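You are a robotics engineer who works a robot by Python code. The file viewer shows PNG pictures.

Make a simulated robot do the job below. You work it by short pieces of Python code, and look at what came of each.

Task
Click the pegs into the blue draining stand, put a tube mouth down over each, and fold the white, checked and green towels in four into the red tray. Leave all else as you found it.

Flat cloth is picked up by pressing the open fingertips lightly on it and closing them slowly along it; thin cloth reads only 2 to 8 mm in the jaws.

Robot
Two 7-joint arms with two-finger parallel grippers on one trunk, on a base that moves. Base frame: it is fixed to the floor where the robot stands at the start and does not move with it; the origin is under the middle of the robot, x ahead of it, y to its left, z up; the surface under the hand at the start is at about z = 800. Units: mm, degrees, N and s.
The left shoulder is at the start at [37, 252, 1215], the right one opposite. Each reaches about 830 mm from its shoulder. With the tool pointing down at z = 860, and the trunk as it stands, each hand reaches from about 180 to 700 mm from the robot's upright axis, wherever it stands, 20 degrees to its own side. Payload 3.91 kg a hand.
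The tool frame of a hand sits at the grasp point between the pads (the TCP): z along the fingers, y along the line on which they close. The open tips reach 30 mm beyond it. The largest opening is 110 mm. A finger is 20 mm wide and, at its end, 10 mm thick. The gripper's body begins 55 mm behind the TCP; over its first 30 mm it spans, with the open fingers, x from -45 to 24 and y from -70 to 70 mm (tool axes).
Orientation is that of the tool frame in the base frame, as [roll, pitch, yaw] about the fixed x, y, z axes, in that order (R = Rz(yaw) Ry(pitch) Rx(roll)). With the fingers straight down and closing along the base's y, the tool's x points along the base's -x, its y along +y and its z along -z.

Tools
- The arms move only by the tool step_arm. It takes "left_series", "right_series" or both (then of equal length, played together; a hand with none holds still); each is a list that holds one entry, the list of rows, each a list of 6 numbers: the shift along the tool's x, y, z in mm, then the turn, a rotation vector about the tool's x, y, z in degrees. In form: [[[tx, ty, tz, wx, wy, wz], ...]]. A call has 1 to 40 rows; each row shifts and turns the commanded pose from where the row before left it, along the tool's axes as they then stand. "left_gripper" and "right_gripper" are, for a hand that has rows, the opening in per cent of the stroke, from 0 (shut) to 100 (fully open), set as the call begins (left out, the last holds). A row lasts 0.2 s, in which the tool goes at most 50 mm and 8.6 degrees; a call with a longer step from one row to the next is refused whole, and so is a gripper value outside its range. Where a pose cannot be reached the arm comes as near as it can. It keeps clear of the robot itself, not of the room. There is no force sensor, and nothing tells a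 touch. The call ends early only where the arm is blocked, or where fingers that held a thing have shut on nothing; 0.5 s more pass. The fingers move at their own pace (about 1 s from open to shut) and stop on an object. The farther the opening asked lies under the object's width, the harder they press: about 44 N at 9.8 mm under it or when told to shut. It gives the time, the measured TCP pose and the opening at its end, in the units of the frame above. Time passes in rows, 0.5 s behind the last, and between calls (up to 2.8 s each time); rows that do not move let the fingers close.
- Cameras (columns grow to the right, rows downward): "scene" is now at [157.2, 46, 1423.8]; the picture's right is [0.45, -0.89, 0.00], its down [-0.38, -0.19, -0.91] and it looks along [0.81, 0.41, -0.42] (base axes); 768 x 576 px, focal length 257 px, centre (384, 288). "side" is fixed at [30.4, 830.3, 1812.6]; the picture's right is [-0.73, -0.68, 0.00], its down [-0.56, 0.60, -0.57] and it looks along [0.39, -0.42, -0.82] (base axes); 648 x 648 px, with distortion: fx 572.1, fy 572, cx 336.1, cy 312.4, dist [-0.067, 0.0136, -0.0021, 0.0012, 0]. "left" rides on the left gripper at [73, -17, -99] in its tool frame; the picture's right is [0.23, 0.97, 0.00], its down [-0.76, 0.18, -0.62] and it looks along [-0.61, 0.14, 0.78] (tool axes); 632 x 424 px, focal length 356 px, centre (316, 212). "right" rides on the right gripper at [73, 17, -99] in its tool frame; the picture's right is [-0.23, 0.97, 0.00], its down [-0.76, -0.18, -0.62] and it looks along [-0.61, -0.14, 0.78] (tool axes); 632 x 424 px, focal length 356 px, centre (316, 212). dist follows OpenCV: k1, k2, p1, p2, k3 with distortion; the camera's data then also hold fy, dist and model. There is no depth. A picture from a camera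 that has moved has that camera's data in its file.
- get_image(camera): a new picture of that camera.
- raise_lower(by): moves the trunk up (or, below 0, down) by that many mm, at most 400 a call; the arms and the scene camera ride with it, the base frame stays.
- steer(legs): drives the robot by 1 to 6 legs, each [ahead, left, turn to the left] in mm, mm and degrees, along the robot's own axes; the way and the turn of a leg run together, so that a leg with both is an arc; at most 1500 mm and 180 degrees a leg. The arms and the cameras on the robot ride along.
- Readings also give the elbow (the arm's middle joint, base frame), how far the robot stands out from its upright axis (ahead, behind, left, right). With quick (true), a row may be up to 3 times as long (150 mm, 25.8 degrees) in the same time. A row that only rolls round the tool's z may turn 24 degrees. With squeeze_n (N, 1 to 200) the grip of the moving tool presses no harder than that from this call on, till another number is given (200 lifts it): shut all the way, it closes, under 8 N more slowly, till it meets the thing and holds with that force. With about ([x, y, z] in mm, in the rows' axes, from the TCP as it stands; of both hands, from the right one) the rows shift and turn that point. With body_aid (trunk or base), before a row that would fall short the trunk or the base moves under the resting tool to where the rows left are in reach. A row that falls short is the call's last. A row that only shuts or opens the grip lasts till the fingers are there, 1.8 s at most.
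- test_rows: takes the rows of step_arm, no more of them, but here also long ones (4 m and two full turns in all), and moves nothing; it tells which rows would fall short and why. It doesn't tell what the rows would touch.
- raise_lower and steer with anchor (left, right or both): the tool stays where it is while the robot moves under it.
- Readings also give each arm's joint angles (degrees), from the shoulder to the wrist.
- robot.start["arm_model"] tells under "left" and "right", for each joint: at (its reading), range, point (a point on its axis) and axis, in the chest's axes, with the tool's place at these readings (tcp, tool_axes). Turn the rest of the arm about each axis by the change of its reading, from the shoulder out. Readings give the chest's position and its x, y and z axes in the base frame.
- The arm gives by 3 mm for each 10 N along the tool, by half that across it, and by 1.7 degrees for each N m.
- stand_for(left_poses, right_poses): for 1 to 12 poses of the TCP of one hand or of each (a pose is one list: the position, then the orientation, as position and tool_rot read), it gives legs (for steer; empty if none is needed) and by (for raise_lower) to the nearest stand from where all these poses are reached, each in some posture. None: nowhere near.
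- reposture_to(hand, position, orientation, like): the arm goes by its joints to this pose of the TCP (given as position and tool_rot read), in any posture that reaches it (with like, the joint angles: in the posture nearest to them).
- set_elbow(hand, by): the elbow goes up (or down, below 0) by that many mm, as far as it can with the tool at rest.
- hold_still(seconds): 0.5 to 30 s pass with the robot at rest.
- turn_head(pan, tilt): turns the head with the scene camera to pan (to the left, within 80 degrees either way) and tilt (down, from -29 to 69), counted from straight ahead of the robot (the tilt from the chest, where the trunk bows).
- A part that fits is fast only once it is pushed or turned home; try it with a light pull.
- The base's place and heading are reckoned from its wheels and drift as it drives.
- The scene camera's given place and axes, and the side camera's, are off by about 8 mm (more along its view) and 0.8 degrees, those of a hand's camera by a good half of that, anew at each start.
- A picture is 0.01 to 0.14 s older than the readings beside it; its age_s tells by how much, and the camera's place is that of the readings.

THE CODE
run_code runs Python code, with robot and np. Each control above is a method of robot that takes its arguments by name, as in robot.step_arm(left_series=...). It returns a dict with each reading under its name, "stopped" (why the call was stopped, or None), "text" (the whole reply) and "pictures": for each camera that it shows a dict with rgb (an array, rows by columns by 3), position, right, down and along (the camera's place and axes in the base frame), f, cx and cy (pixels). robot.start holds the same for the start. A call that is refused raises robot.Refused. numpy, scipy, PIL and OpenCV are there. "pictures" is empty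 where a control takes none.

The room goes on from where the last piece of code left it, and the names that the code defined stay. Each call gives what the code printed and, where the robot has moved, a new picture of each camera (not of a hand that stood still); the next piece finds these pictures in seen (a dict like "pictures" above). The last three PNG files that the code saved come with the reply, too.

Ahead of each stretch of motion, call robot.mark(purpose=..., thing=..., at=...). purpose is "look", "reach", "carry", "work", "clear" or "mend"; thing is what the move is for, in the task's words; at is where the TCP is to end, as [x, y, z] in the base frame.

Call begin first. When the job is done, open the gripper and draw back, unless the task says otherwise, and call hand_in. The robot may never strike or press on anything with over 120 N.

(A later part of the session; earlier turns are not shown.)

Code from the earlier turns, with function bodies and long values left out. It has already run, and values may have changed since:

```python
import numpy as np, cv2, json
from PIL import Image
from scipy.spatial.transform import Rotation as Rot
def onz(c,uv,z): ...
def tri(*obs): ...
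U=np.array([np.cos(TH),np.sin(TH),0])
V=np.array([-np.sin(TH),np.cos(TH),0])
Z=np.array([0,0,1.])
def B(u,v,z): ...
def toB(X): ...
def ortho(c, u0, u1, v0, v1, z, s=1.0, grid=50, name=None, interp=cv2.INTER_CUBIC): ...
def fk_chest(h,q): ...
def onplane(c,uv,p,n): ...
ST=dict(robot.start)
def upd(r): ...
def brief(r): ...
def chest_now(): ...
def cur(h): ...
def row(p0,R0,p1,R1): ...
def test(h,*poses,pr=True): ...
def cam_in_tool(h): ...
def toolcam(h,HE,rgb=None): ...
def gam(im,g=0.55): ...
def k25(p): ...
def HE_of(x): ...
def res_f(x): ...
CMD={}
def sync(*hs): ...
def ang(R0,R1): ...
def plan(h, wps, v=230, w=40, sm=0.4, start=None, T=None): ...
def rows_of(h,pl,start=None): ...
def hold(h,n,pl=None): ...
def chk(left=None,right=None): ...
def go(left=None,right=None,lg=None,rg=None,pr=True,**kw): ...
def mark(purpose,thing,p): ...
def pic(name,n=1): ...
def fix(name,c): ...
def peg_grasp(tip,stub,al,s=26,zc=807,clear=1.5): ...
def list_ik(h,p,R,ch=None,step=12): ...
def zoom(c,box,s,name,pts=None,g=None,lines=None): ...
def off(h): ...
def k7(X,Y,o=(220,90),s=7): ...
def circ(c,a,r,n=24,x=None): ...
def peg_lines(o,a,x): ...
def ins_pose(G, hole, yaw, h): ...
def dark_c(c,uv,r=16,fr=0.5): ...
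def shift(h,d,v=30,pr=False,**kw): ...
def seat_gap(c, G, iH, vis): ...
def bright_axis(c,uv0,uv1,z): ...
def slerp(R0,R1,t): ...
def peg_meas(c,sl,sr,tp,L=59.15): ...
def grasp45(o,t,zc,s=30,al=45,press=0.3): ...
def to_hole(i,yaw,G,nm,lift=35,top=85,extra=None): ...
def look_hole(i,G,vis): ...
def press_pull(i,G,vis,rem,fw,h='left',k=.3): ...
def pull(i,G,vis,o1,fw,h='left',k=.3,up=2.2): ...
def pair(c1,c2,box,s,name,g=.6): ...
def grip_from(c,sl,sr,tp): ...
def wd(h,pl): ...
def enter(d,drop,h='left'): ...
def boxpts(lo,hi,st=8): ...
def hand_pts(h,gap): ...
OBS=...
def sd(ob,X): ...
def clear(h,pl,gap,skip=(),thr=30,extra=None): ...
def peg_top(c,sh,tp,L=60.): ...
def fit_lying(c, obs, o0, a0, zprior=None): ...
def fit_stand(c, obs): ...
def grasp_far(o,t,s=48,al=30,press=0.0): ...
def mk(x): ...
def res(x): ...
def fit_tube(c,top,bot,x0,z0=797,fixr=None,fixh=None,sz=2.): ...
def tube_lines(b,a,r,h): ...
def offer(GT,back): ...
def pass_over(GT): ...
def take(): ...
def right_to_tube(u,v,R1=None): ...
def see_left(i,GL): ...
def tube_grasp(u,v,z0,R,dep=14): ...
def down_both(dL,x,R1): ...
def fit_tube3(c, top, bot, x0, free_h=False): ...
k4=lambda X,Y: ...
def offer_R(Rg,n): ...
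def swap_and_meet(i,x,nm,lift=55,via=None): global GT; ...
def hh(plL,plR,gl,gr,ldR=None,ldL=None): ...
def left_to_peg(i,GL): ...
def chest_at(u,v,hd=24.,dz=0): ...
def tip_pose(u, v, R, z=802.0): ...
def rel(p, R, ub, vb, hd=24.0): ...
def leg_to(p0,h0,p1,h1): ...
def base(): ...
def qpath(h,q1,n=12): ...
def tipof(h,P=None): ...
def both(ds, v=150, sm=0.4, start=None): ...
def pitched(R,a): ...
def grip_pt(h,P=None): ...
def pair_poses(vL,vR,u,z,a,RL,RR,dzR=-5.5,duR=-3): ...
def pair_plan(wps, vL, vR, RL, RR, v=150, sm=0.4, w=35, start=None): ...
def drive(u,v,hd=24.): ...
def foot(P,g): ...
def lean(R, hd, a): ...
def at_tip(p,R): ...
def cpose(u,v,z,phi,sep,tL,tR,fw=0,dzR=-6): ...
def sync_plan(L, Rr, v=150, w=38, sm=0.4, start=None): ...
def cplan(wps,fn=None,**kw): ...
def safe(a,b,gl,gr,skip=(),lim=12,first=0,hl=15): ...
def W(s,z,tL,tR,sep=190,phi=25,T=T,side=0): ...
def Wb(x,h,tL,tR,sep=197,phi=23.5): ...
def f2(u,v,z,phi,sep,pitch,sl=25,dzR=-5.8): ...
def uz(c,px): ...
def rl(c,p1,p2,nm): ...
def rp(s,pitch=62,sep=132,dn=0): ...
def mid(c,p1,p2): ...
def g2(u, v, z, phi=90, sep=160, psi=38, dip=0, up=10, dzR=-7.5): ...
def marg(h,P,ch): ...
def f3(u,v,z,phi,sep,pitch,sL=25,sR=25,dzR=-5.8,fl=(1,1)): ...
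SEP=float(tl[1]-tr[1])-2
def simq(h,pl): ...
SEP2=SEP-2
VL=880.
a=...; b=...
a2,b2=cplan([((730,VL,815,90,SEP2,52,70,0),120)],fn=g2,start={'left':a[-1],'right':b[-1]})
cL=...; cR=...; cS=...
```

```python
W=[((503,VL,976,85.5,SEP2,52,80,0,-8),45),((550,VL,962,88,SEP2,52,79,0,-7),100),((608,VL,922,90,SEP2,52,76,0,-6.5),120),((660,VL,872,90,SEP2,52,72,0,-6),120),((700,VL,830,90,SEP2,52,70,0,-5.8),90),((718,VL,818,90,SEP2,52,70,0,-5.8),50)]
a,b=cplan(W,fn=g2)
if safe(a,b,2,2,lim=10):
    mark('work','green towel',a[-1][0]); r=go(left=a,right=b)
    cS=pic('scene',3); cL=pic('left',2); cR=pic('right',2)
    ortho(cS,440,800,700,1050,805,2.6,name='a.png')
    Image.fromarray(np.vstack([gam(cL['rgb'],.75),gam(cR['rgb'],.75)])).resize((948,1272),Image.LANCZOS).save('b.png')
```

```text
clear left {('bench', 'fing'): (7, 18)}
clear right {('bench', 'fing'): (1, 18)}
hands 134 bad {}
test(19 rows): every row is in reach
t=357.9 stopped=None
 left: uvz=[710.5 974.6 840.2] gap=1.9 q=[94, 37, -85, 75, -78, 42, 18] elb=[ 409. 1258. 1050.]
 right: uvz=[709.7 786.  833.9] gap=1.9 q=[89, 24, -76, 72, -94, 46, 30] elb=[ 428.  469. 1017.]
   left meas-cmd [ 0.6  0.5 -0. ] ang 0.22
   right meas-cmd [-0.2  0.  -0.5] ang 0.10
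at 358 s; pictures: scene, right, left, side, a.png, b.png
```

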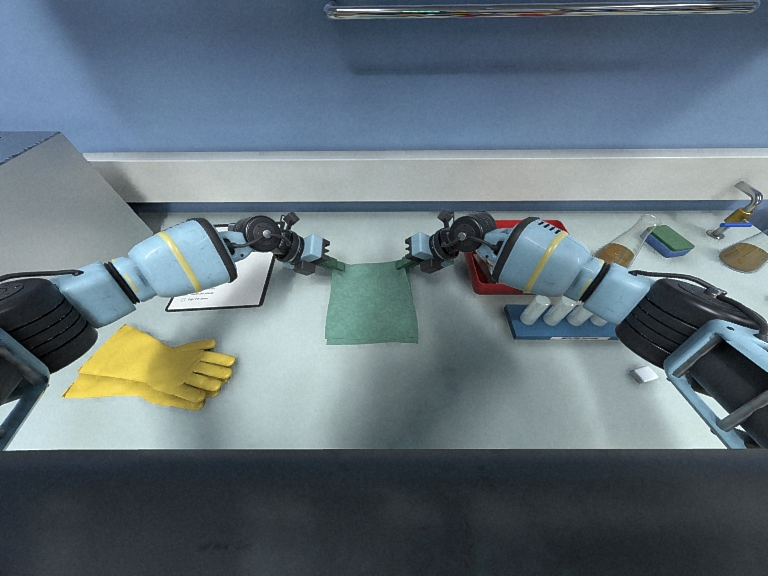

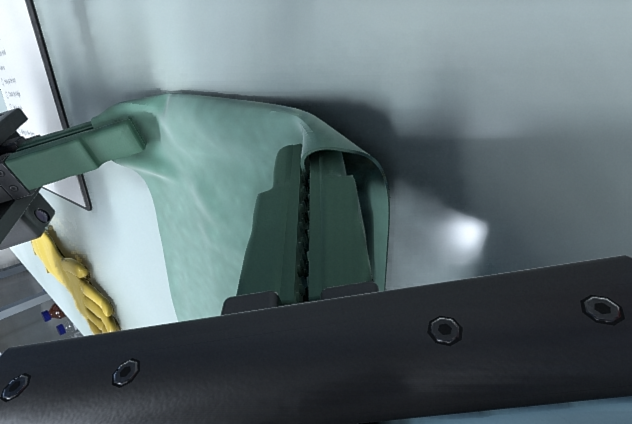

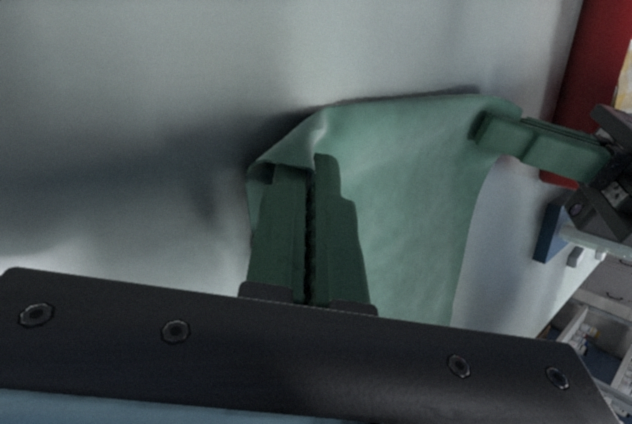

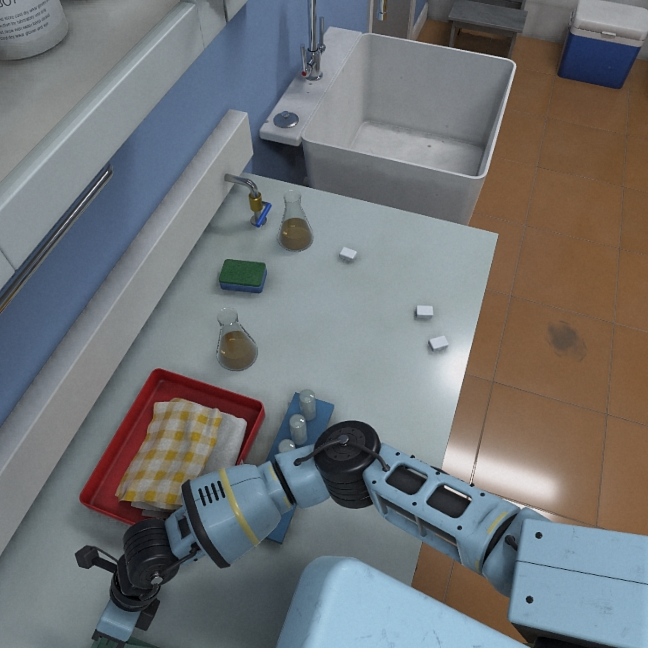

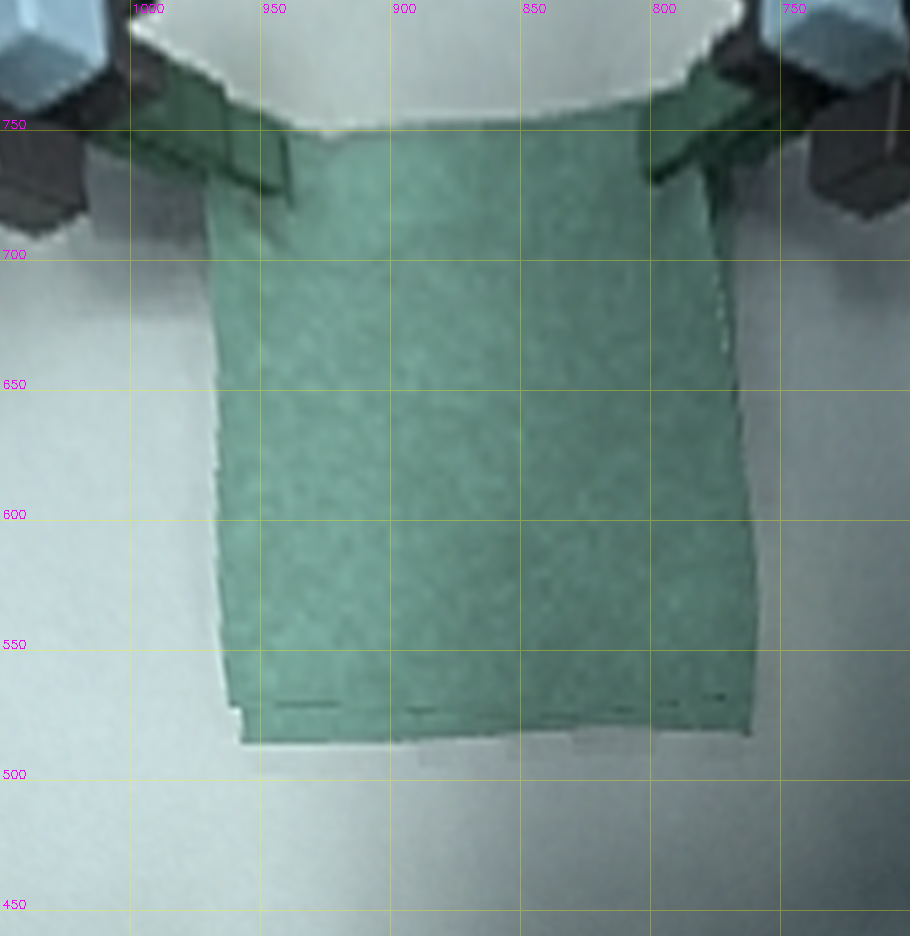

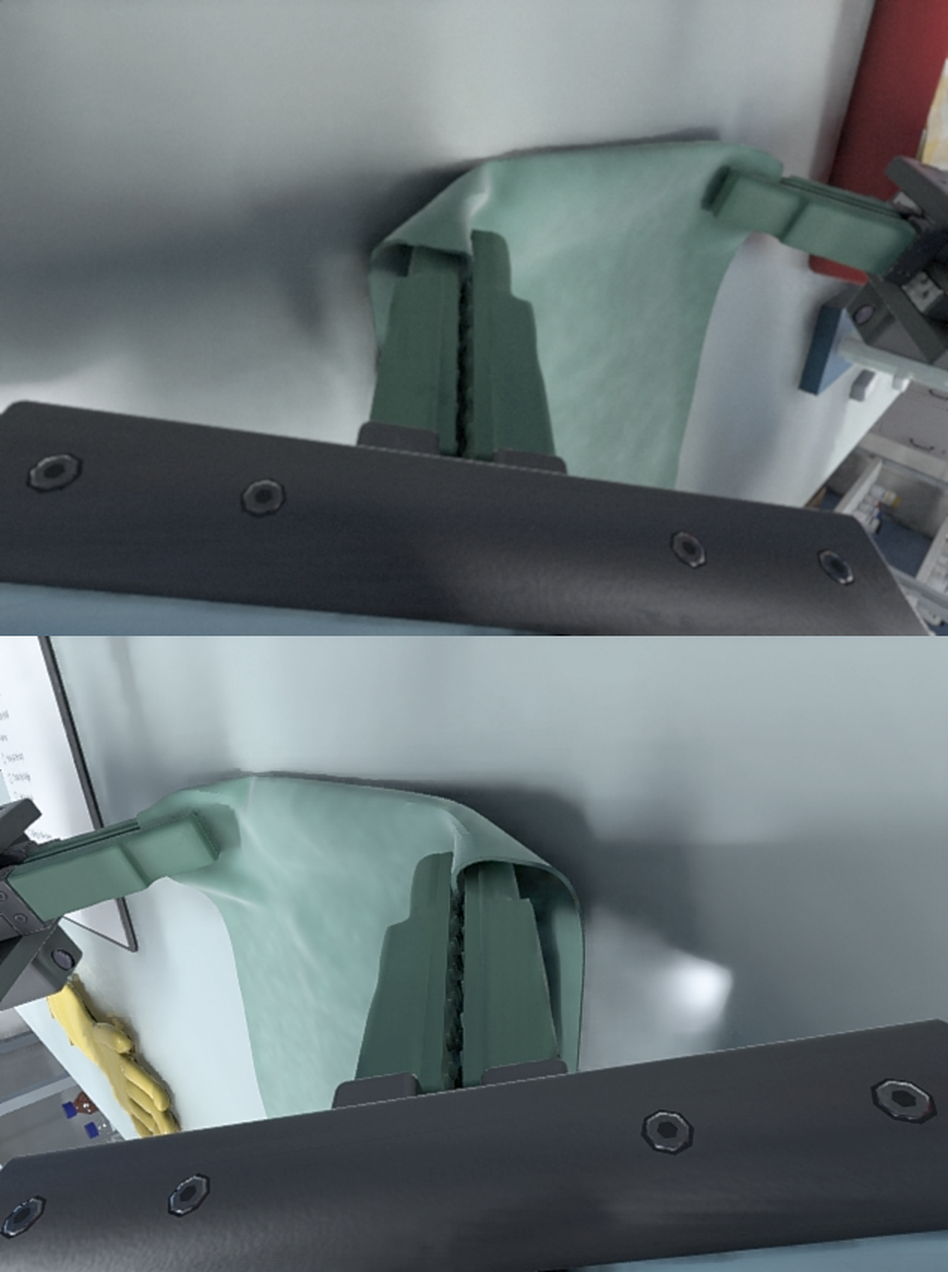

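```python
W=[((718,VL,822,90,SEP2+6,52,70,0,-5.8),14),((718,VL,834,90,SEP2+66,54,72,0,-5.8),60),((712,VL,872,90,SEP2+84,66,76,0,-5.8),100)]
a,b=cplan(W,fn=g2,sm=.3)
if safe(a,b,12,12,lim=10):
    mark('clear','green towel',a[-1][0]); r=go(left=a,right=b,lg=12,rg=12)
    cS=pic('scene',4); cL=pic('left',2); cR=pic('right',2)
    ortho(cS,470,800,720,1030,806,3,name='a.png')
    Image.fromarray(np.vstack([gam(cL['rgb'],.75),gam(cR['rgb'],.75)])).resize((948,1272),Image.LANCZOS).save('b.png')
```

```text
clear left {('bench', 'fing'): (5, 0)}
clear right {('bench', 'fing'): (-1, 0)}
hands 128 bad {}
test(9 rows): every row is in reach
t=360.4 stopped=None
 left: uvz=[ 705.3 1010.5  898.6] gap=11.8 q=[108, 39, -92, 81, -84, 56, 36] elb=[ 418. 1271. 1112.]
 right: uvz=[705.  750.2 892.6] gap=11.8 q=[101, 27, -82, 78, -97, 62, 46] elb=[ 445.  456. 1077.]
   left meas-cmd [-0.1  0.7  0. ] ang 0.28
   right meas-cmd [-0.4 -0.  -0.2] ang 0.34
at 360 s; pictures: scene, right, left, side, a.png, b.png
```

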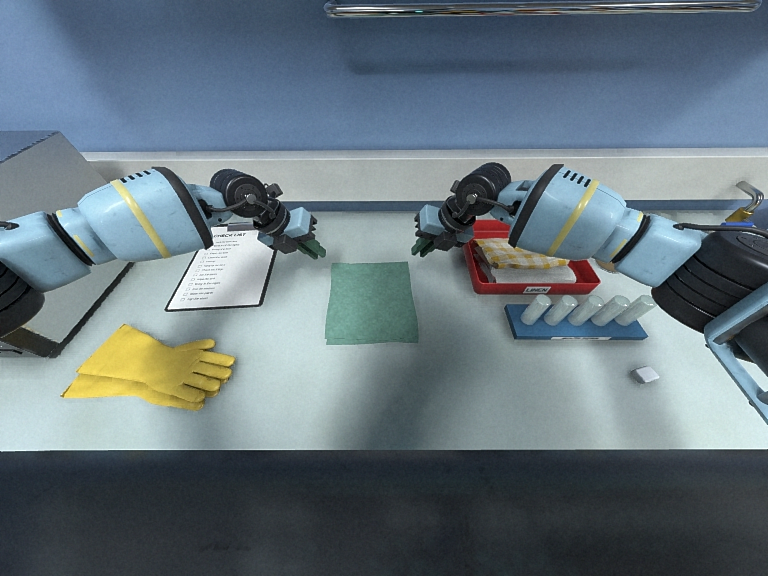

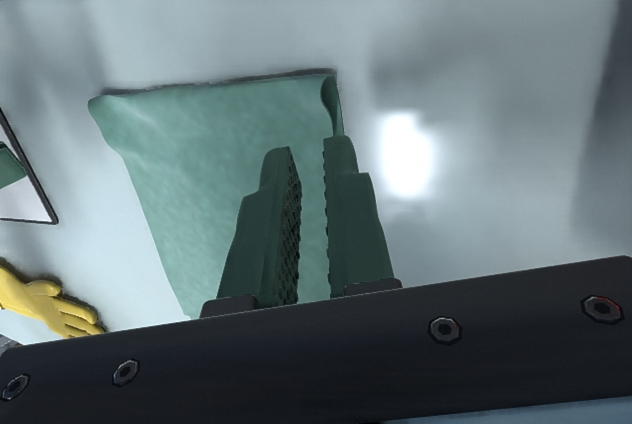

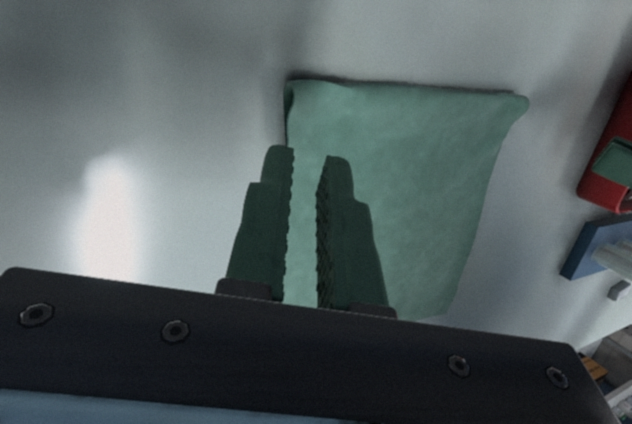

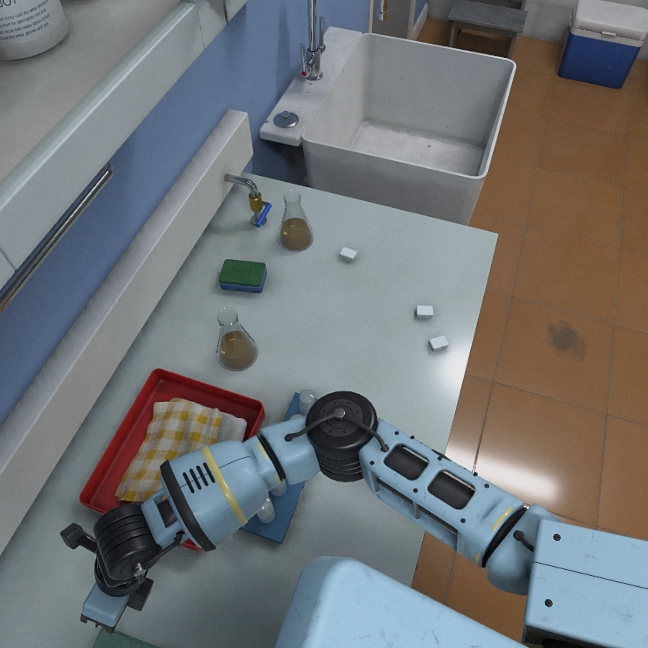

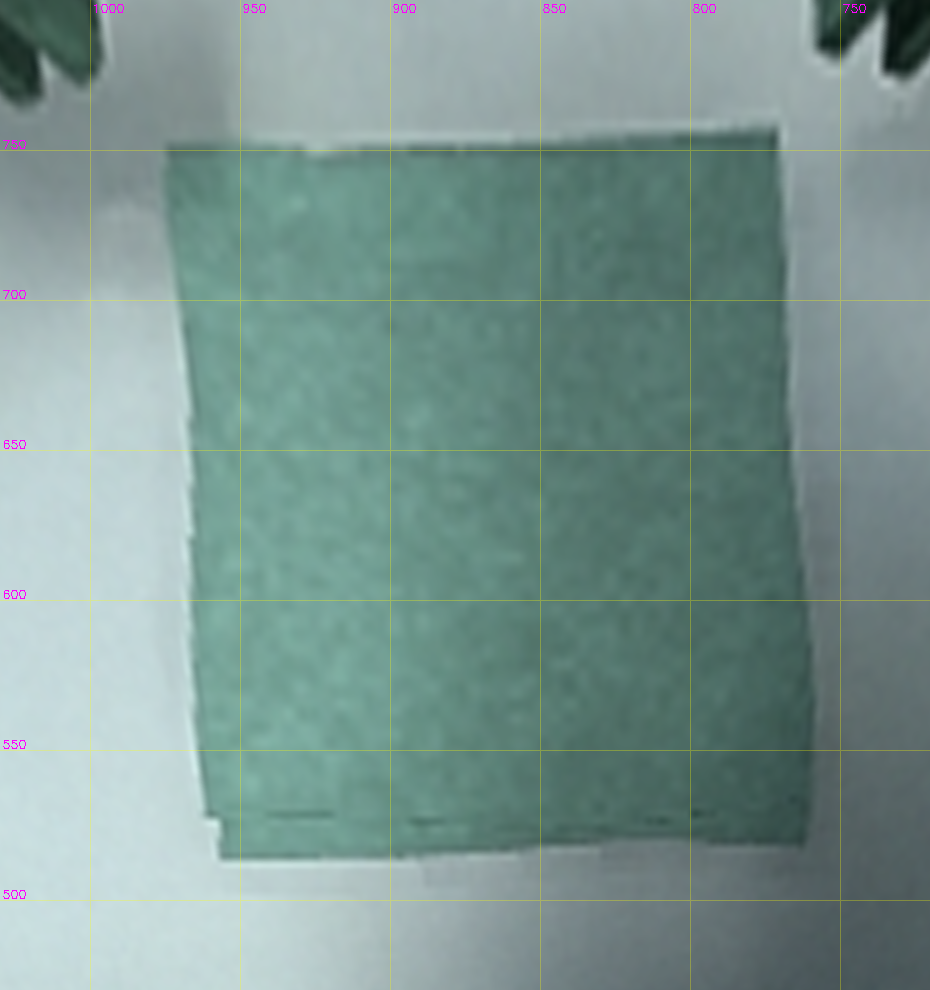

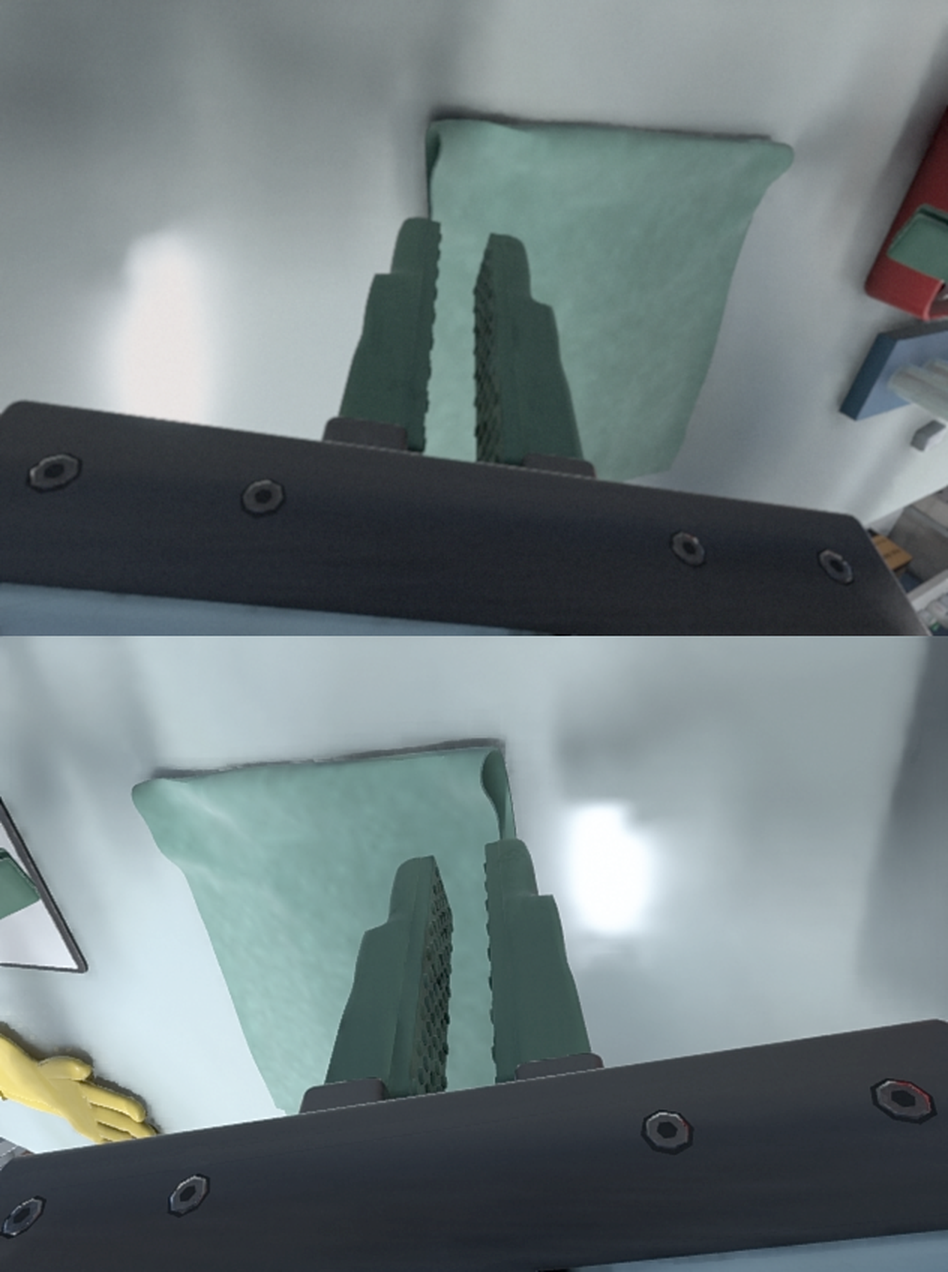

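```python
oL=ortho(cL,470,800,720,1030,806,1.6); oR=ortho(cR,470,800,720,1030,800,1.6)
Image.fromarray(np.hstack([gam(oL,.75),gam(oR,.75)])).save('a.png')
def p3(u,v,z,phi,sep,pitch,sL=0,sR=15,dzR=-5.8): return f3(u,v,z,phi,sep,pitch,sL,sR,dzR,fl=(0,1))
P=p3(627,869,805,3,174,0)
print([ang(CMD[h][1],P[i][1]) for i,h in enumerate(('left','right'))])
hv=p3(627,869,850,3,174,0)
L=[(hv[0][0]+B(0,25,12)-B(0,0,0),slerp(CMD['left'][1],hv[0][1],.8)),(hv[0][0]-15*Z,hv[0][1]),(P[0][0],P[0][1],45)]
Rr=[(hv[1][0]+B(12,-45,15)-B(0,0,0),slerp(CMD['right'][1],hv[1][1],.8)),(hv[1][0]-15*Z,hv[1][1]),(P[1][0],P[1][1],45)]
a,b=sync_plan(L,Rr,v=170)
print(safe(a,b,42,42,lim=10))
a2,b2=cplan([((627,869,940,3,172,0),110),((640,860,985,45,172,5),150),((680,840,985,90,172,15,10,15),150)],fn=p3,start={'left':a[-1],'right':b[-1]})
print(safe(a+a2,b+b2,42,42,lim=10))
for h,pl in (('left',a+a2),('right',b+b2)):
    s=simq(h,pl); print(h,[ (s[i][0].round().astype(int).tolist(),s[i][1].round().tolist()) for i in (len(a)-1,len(a)+len(a2)//2,-1)])
```

```text
[np.float64(28.205333555542246), np.float64(23.447948076616658)]
clear left {('bench', 'fing'): (4, 12)}
clear right {('bench', 'fing'): (-4, 12)}
hands 57 bad {}
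test(13 rows): every row is in reach
True
clear left {('bench', 'fing'): (4, 12)}
clear right {('bench', 'fing'): (-4, 12)}
hands 48 bad {}
test(33 rows): every row is in reach
True
left [([107, -1, -102, 41, -86, 76, 45], [471.0, 1051.0, 1097.0]), ([123, 12, -97, 62, -81, 85, 80], [472.0, 1127.0, 1191.0]), ([127, 28, -99, 89, -88, 71, 150], [445.0, 1216.0, 1205.0])]
right [([101, 9, -99, 99, -121, 82, 91], [465.0, 558.0, 1064.0]), ([116, 20, -86, 107, -103, 88, 56], [467.0, 496.0, 1156.0]), ([115, 29, -84, 90, -95, 75, -31], [449.0, 445.0, 1153.0])]
at 360 s; pictures: scene, side, a.png
```

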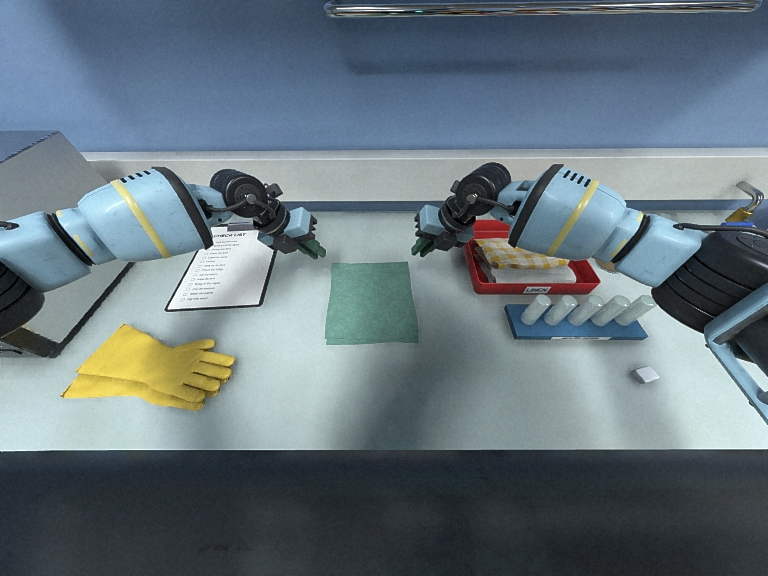

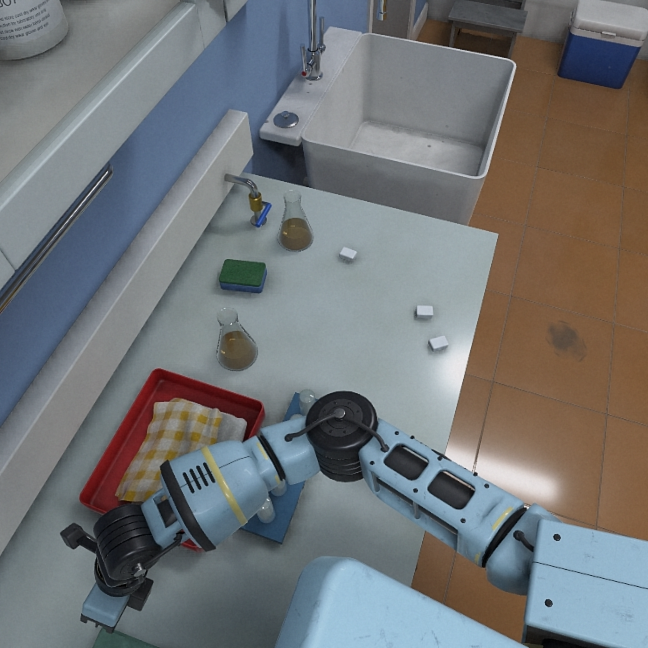

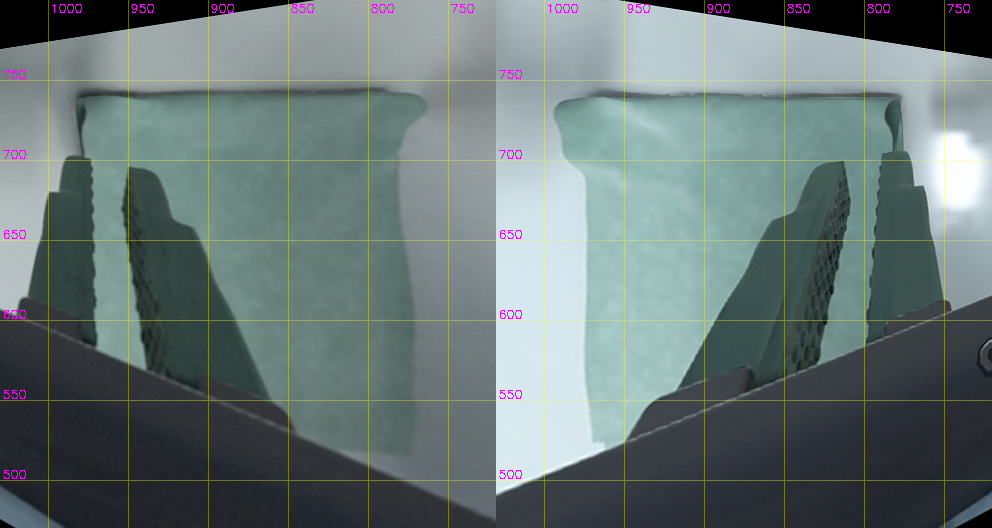

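```python
P=p3(631,867.5,804,3,170,0,0,15,-2.6); hv=p3(631,867.5,850,3,170,0,0,15,-2.6)
L=[(hv[0][0]+25*V+12*Z,slerp(CMD['left'][1],hv[0][1],.8)),(hv[0][0]-18*Z,hv[0][1]),(P[0][0],P[0][1],45)]
Rr=[(hv[1][0]+12*U-45*V+15*Z,slerp(CMD['right'][1],hv[1][1],.8)),(hv[1][0]-18*Z,hv[1][1]),(P[1][0],P[1][1],45)]
a,b=sync_plan(L,Rr,v=170)
if safe(a,b,42,42,lim=10):
    mark('reach','green towel',a[-1][0]); r=go(left=a,right=b,lg=42,rg=42)
    cL=pic('left',2); cR=pic('right',2)
    Image.fromarray(np.vstack([gam(cL['rgb'],.75),gam(cR['rgb'],.75)])).resize((948,1272),Image.LANCZOS).save('b.png')
    print(tipof('left'),tipof('right'))
```

```text
clear left {('bench', 'fing'): (3, 11)}
clear right {('bench', 'fing'): (-2, 11)}
hands 53 bad {}
test(12 rows): every row is in reach
t=363.2 stopped=None
 left: uvz=[716.3 872.7 836.6] gap=41.9 q=[107, -2, -101, 39, -87, 77, 44] elb=[ 471. 1045. 1095.]
 right: uvz=[538.1 863.1 830.6] gap=41.9 q=[101, 9, -98, 98, -121, 82, 90] elb=[ 465.  557. 1064.]
   left meas-cmd [0.4 0.8 2.6] ang 0.22
   right meas-cmd [-0.3  0.4  0.2] ang 0.22
[716.3 872.8 806.6] [536.2 862.9 799. ]
at 363 s; pictures: scene, right, left, side, b.png
```

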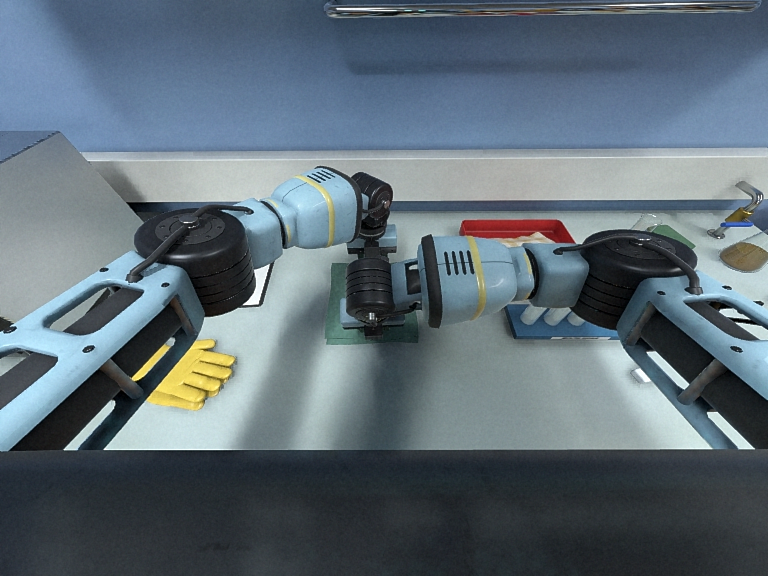

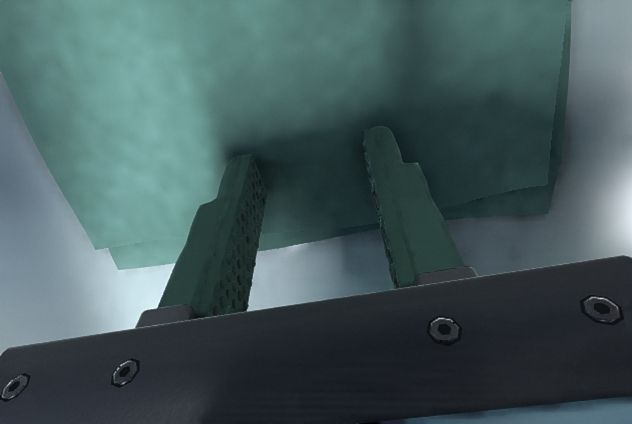

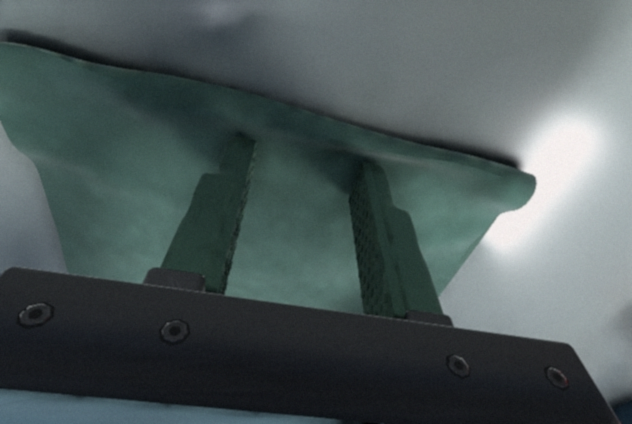

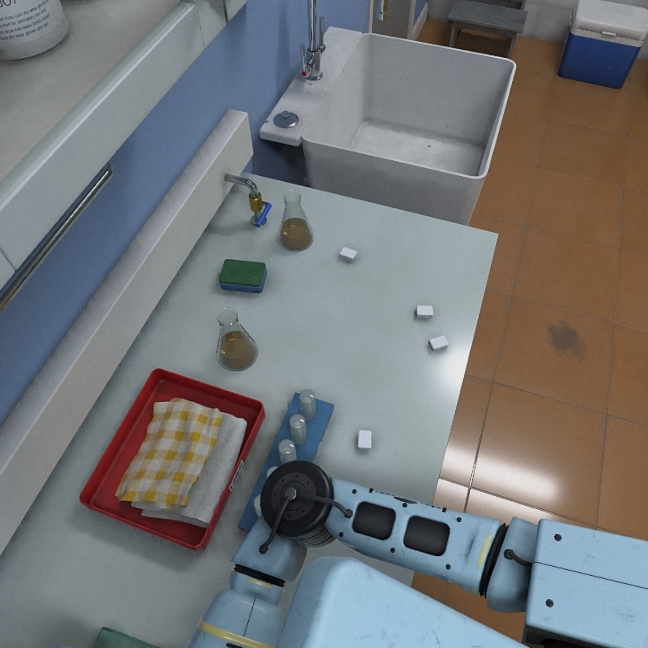

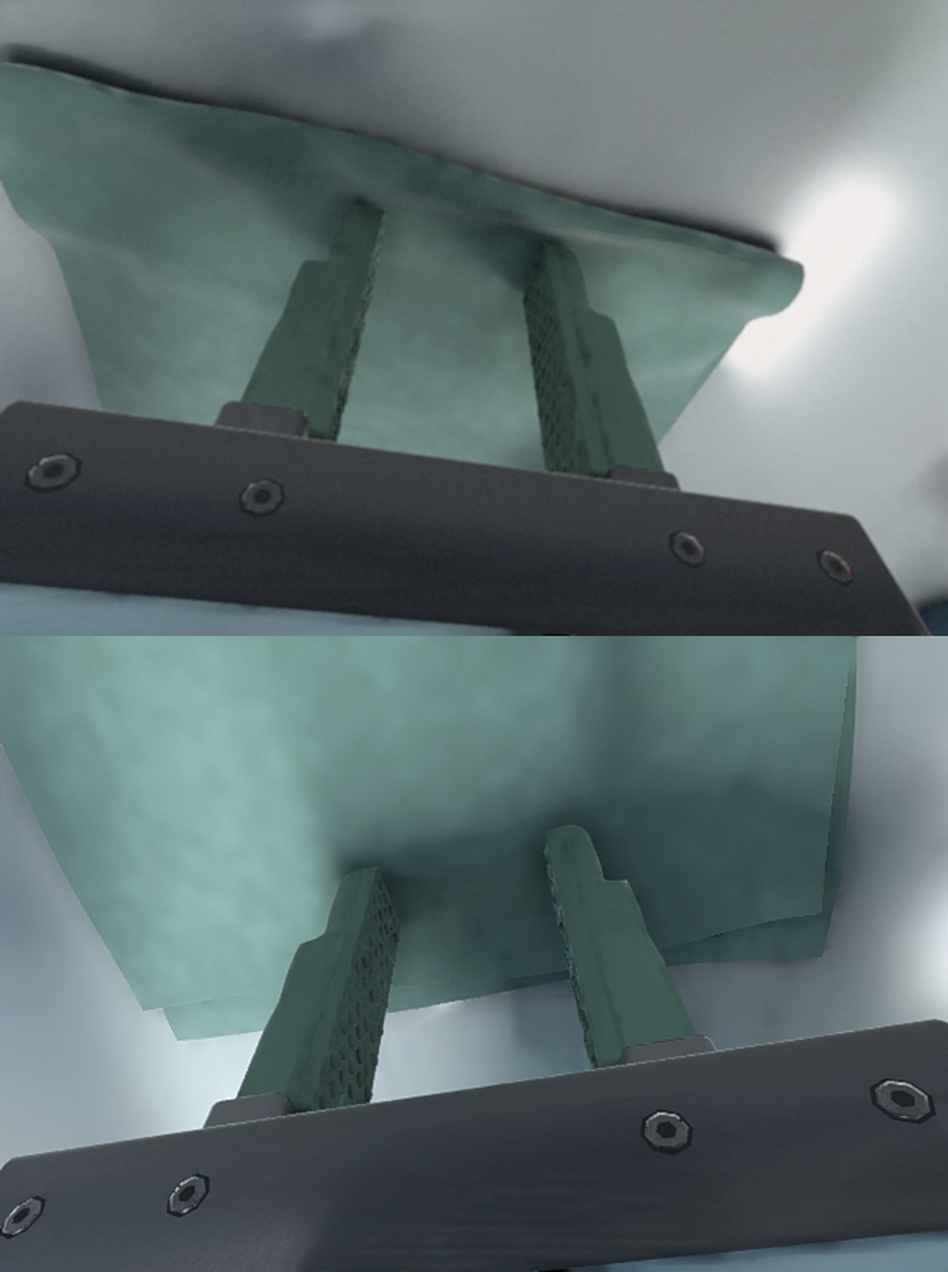

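```python
p,R=CMD['right']; b=plan('right',[(p-3.5*Z,R)],v=20,sm=.1)
mark('reach','green towel',b[-1][0]); r=go(right=b); print(tipof('right'))
```

```text
t=363.7 stopped=None
 left: uvz=[716.2 872.6 836.6] gap=41.9 q=[107, -2, -101, 39, -87, 77, 44] elb=[ 471. 1046. 1095.]
 right: uvz=[538.  863.2 830.3] gap=41.9 q=[101, 9, -98, 98, -121, 82, 90] elb=[ 465.  557. 1064.]
   right meas-cmd [-0.4  0.6  3.4] ang 0.28
[536.2 863.  798.7]
at 364 s; pictures: scene, side
```

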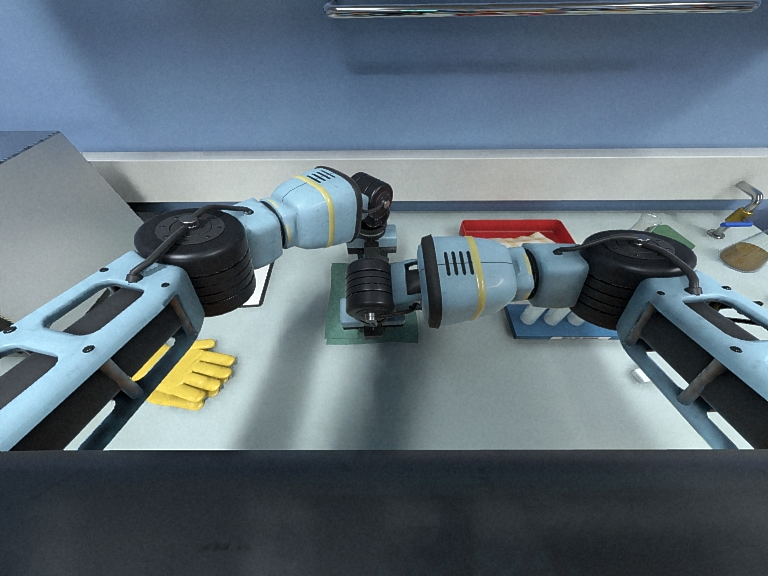

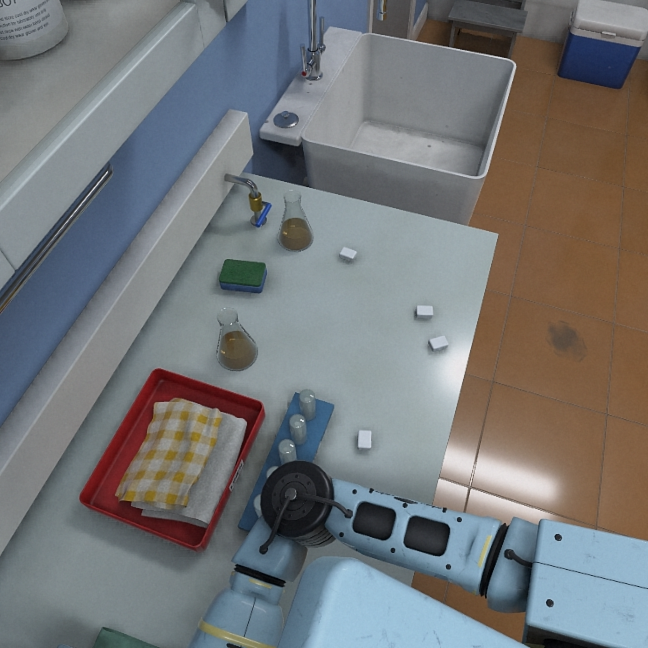

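```python
mark('work','green towel',CMD['left'][0])
r=go(left=hold('left',1),right=hold('right',1),lg=0,rg=0,squeeze_n=30)
cL=pic('left',2); cR=pic('right',2)
Image.fromarray(np.vstack([gam(cL['rgb'],.7),gam(cR['rgb'],.7)])).resize((948,1272),Image.LANCZOS).save('b.png')
```

```text
t=365.9 stopped=None
 left: uvz=[715.9 872.6 837.1] gap=6.2 q=[107, -1, -101, 40, -87, 76, 44] elb=[ 471. 1048. 1096.]
 right: uvz=[537.7 863.3 830.3] gap=3.1 q=[101, 9, -98, 98, -121, 82, 90] elb=[ 465.  557. 1063.]
   left meas-cmd [0.  0.6 3.1] ang 0.30
   right meas-cmd [-0.6  0.7  3.4] ang 0.32
at 366 s; pictures: scene, right, left, side, b.png
```

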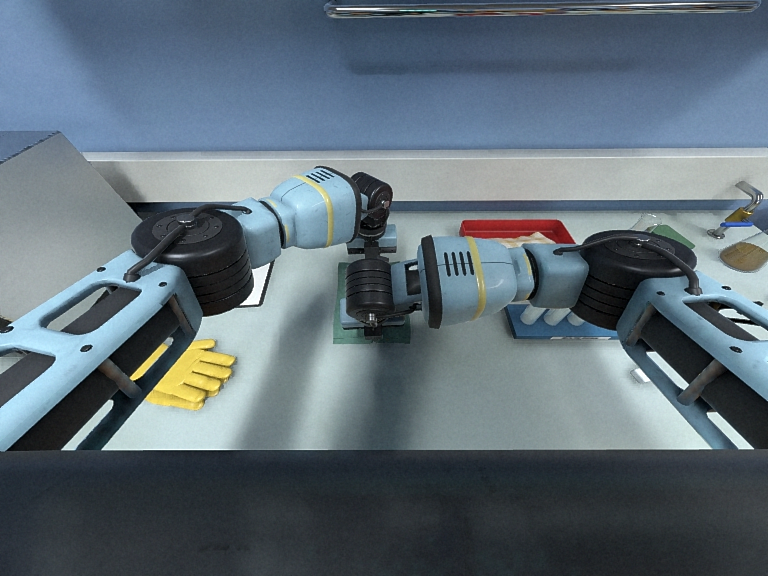

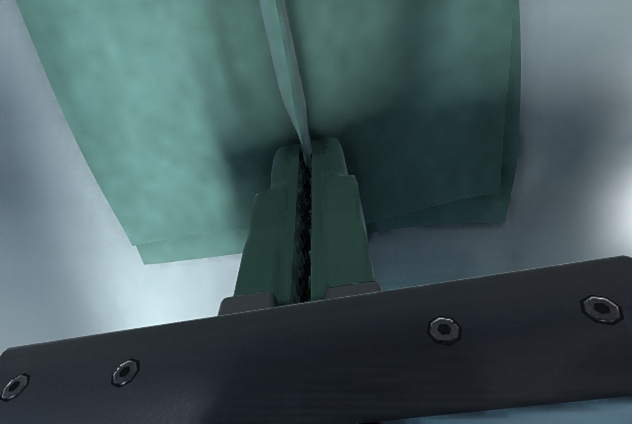

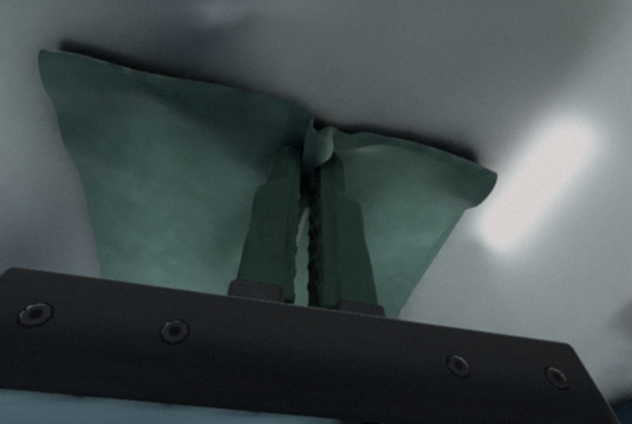

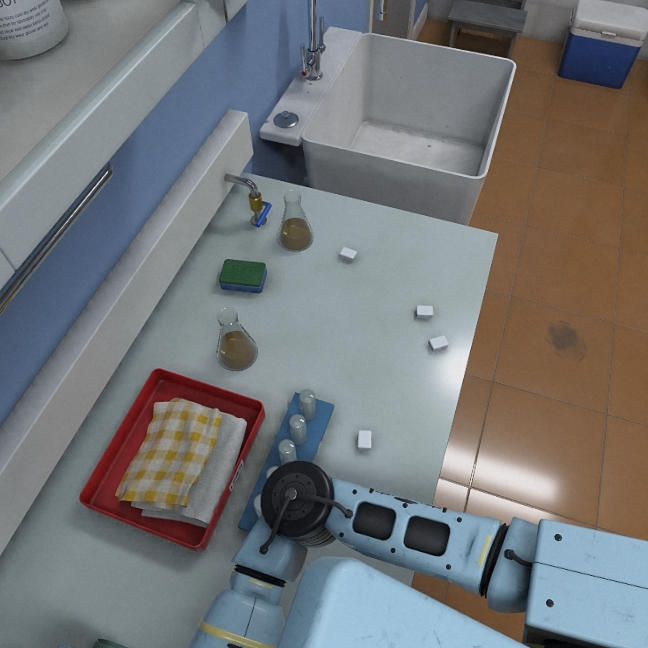

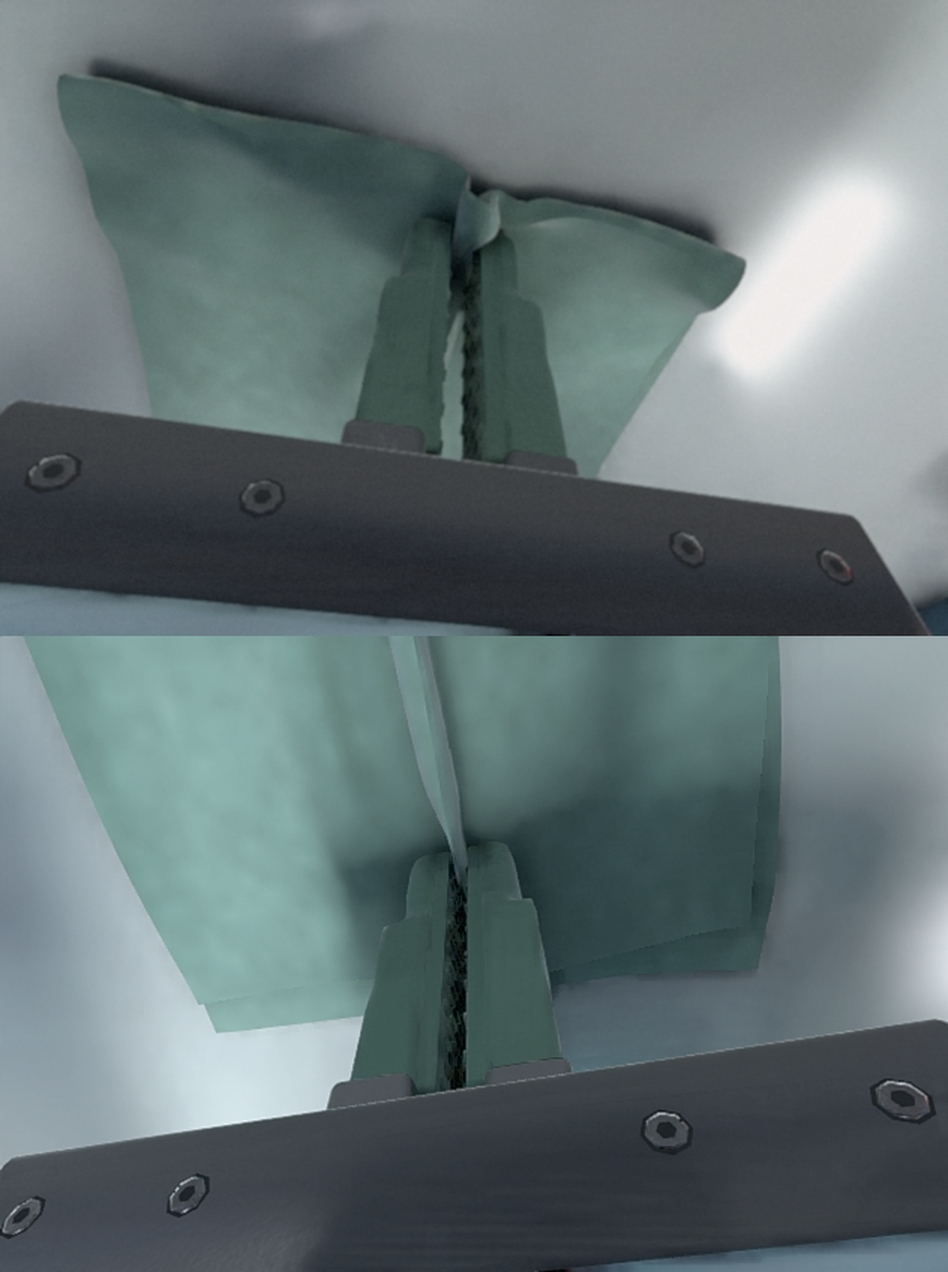

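```python
a,b=cplan([((631,867.5,858,3,170,0,0,15,-4.5),60)],fn=p3,sm=.3)
if safe(a,b,6,4,lim=10):
    mark('work','green towel',a[-1][0]); r=go(left=a,right=b)
    cL=pic('left',2); cR=pic('right',2); cS=pic('scene',2)
    Image.fromarray(np.vstack([gam(cL['rgb'],.7),gam(cR['rgb'],.7)])).resize((948,1272),Image.LANCZOS).save('b.png')
    zoom(cS,(310,240,440,370),7,'a.png',g=.6)
```

```text
clear left {('bench', 'fing'): (6, 0)}
clear right {('bench', 'fing'): (-2, 0)}
hands 57 bad {}
test(7 rows): every row is in reach
t=367.6 stopped=None
 left: uvz=[715.9 872.6 888.5] gap=3.1 q=[112, 1, -100, 45, -86, 81, 47] elb=[ 475. 1060. 1126.]
 right: uvz=[538.3 862.9 882.2] gap=3.1 q=[106, 10, -94, 101, -116, 86, 90] elb=[ 471.  553. 1092.]
   left meas-cmd [0.  0.6 0.5] ang 0.24
   right meas-cmd [-0.   0.3 -0.3] ang 0.14
at 368 s; pictures: scene, right, left, side, b.png, a.png
```

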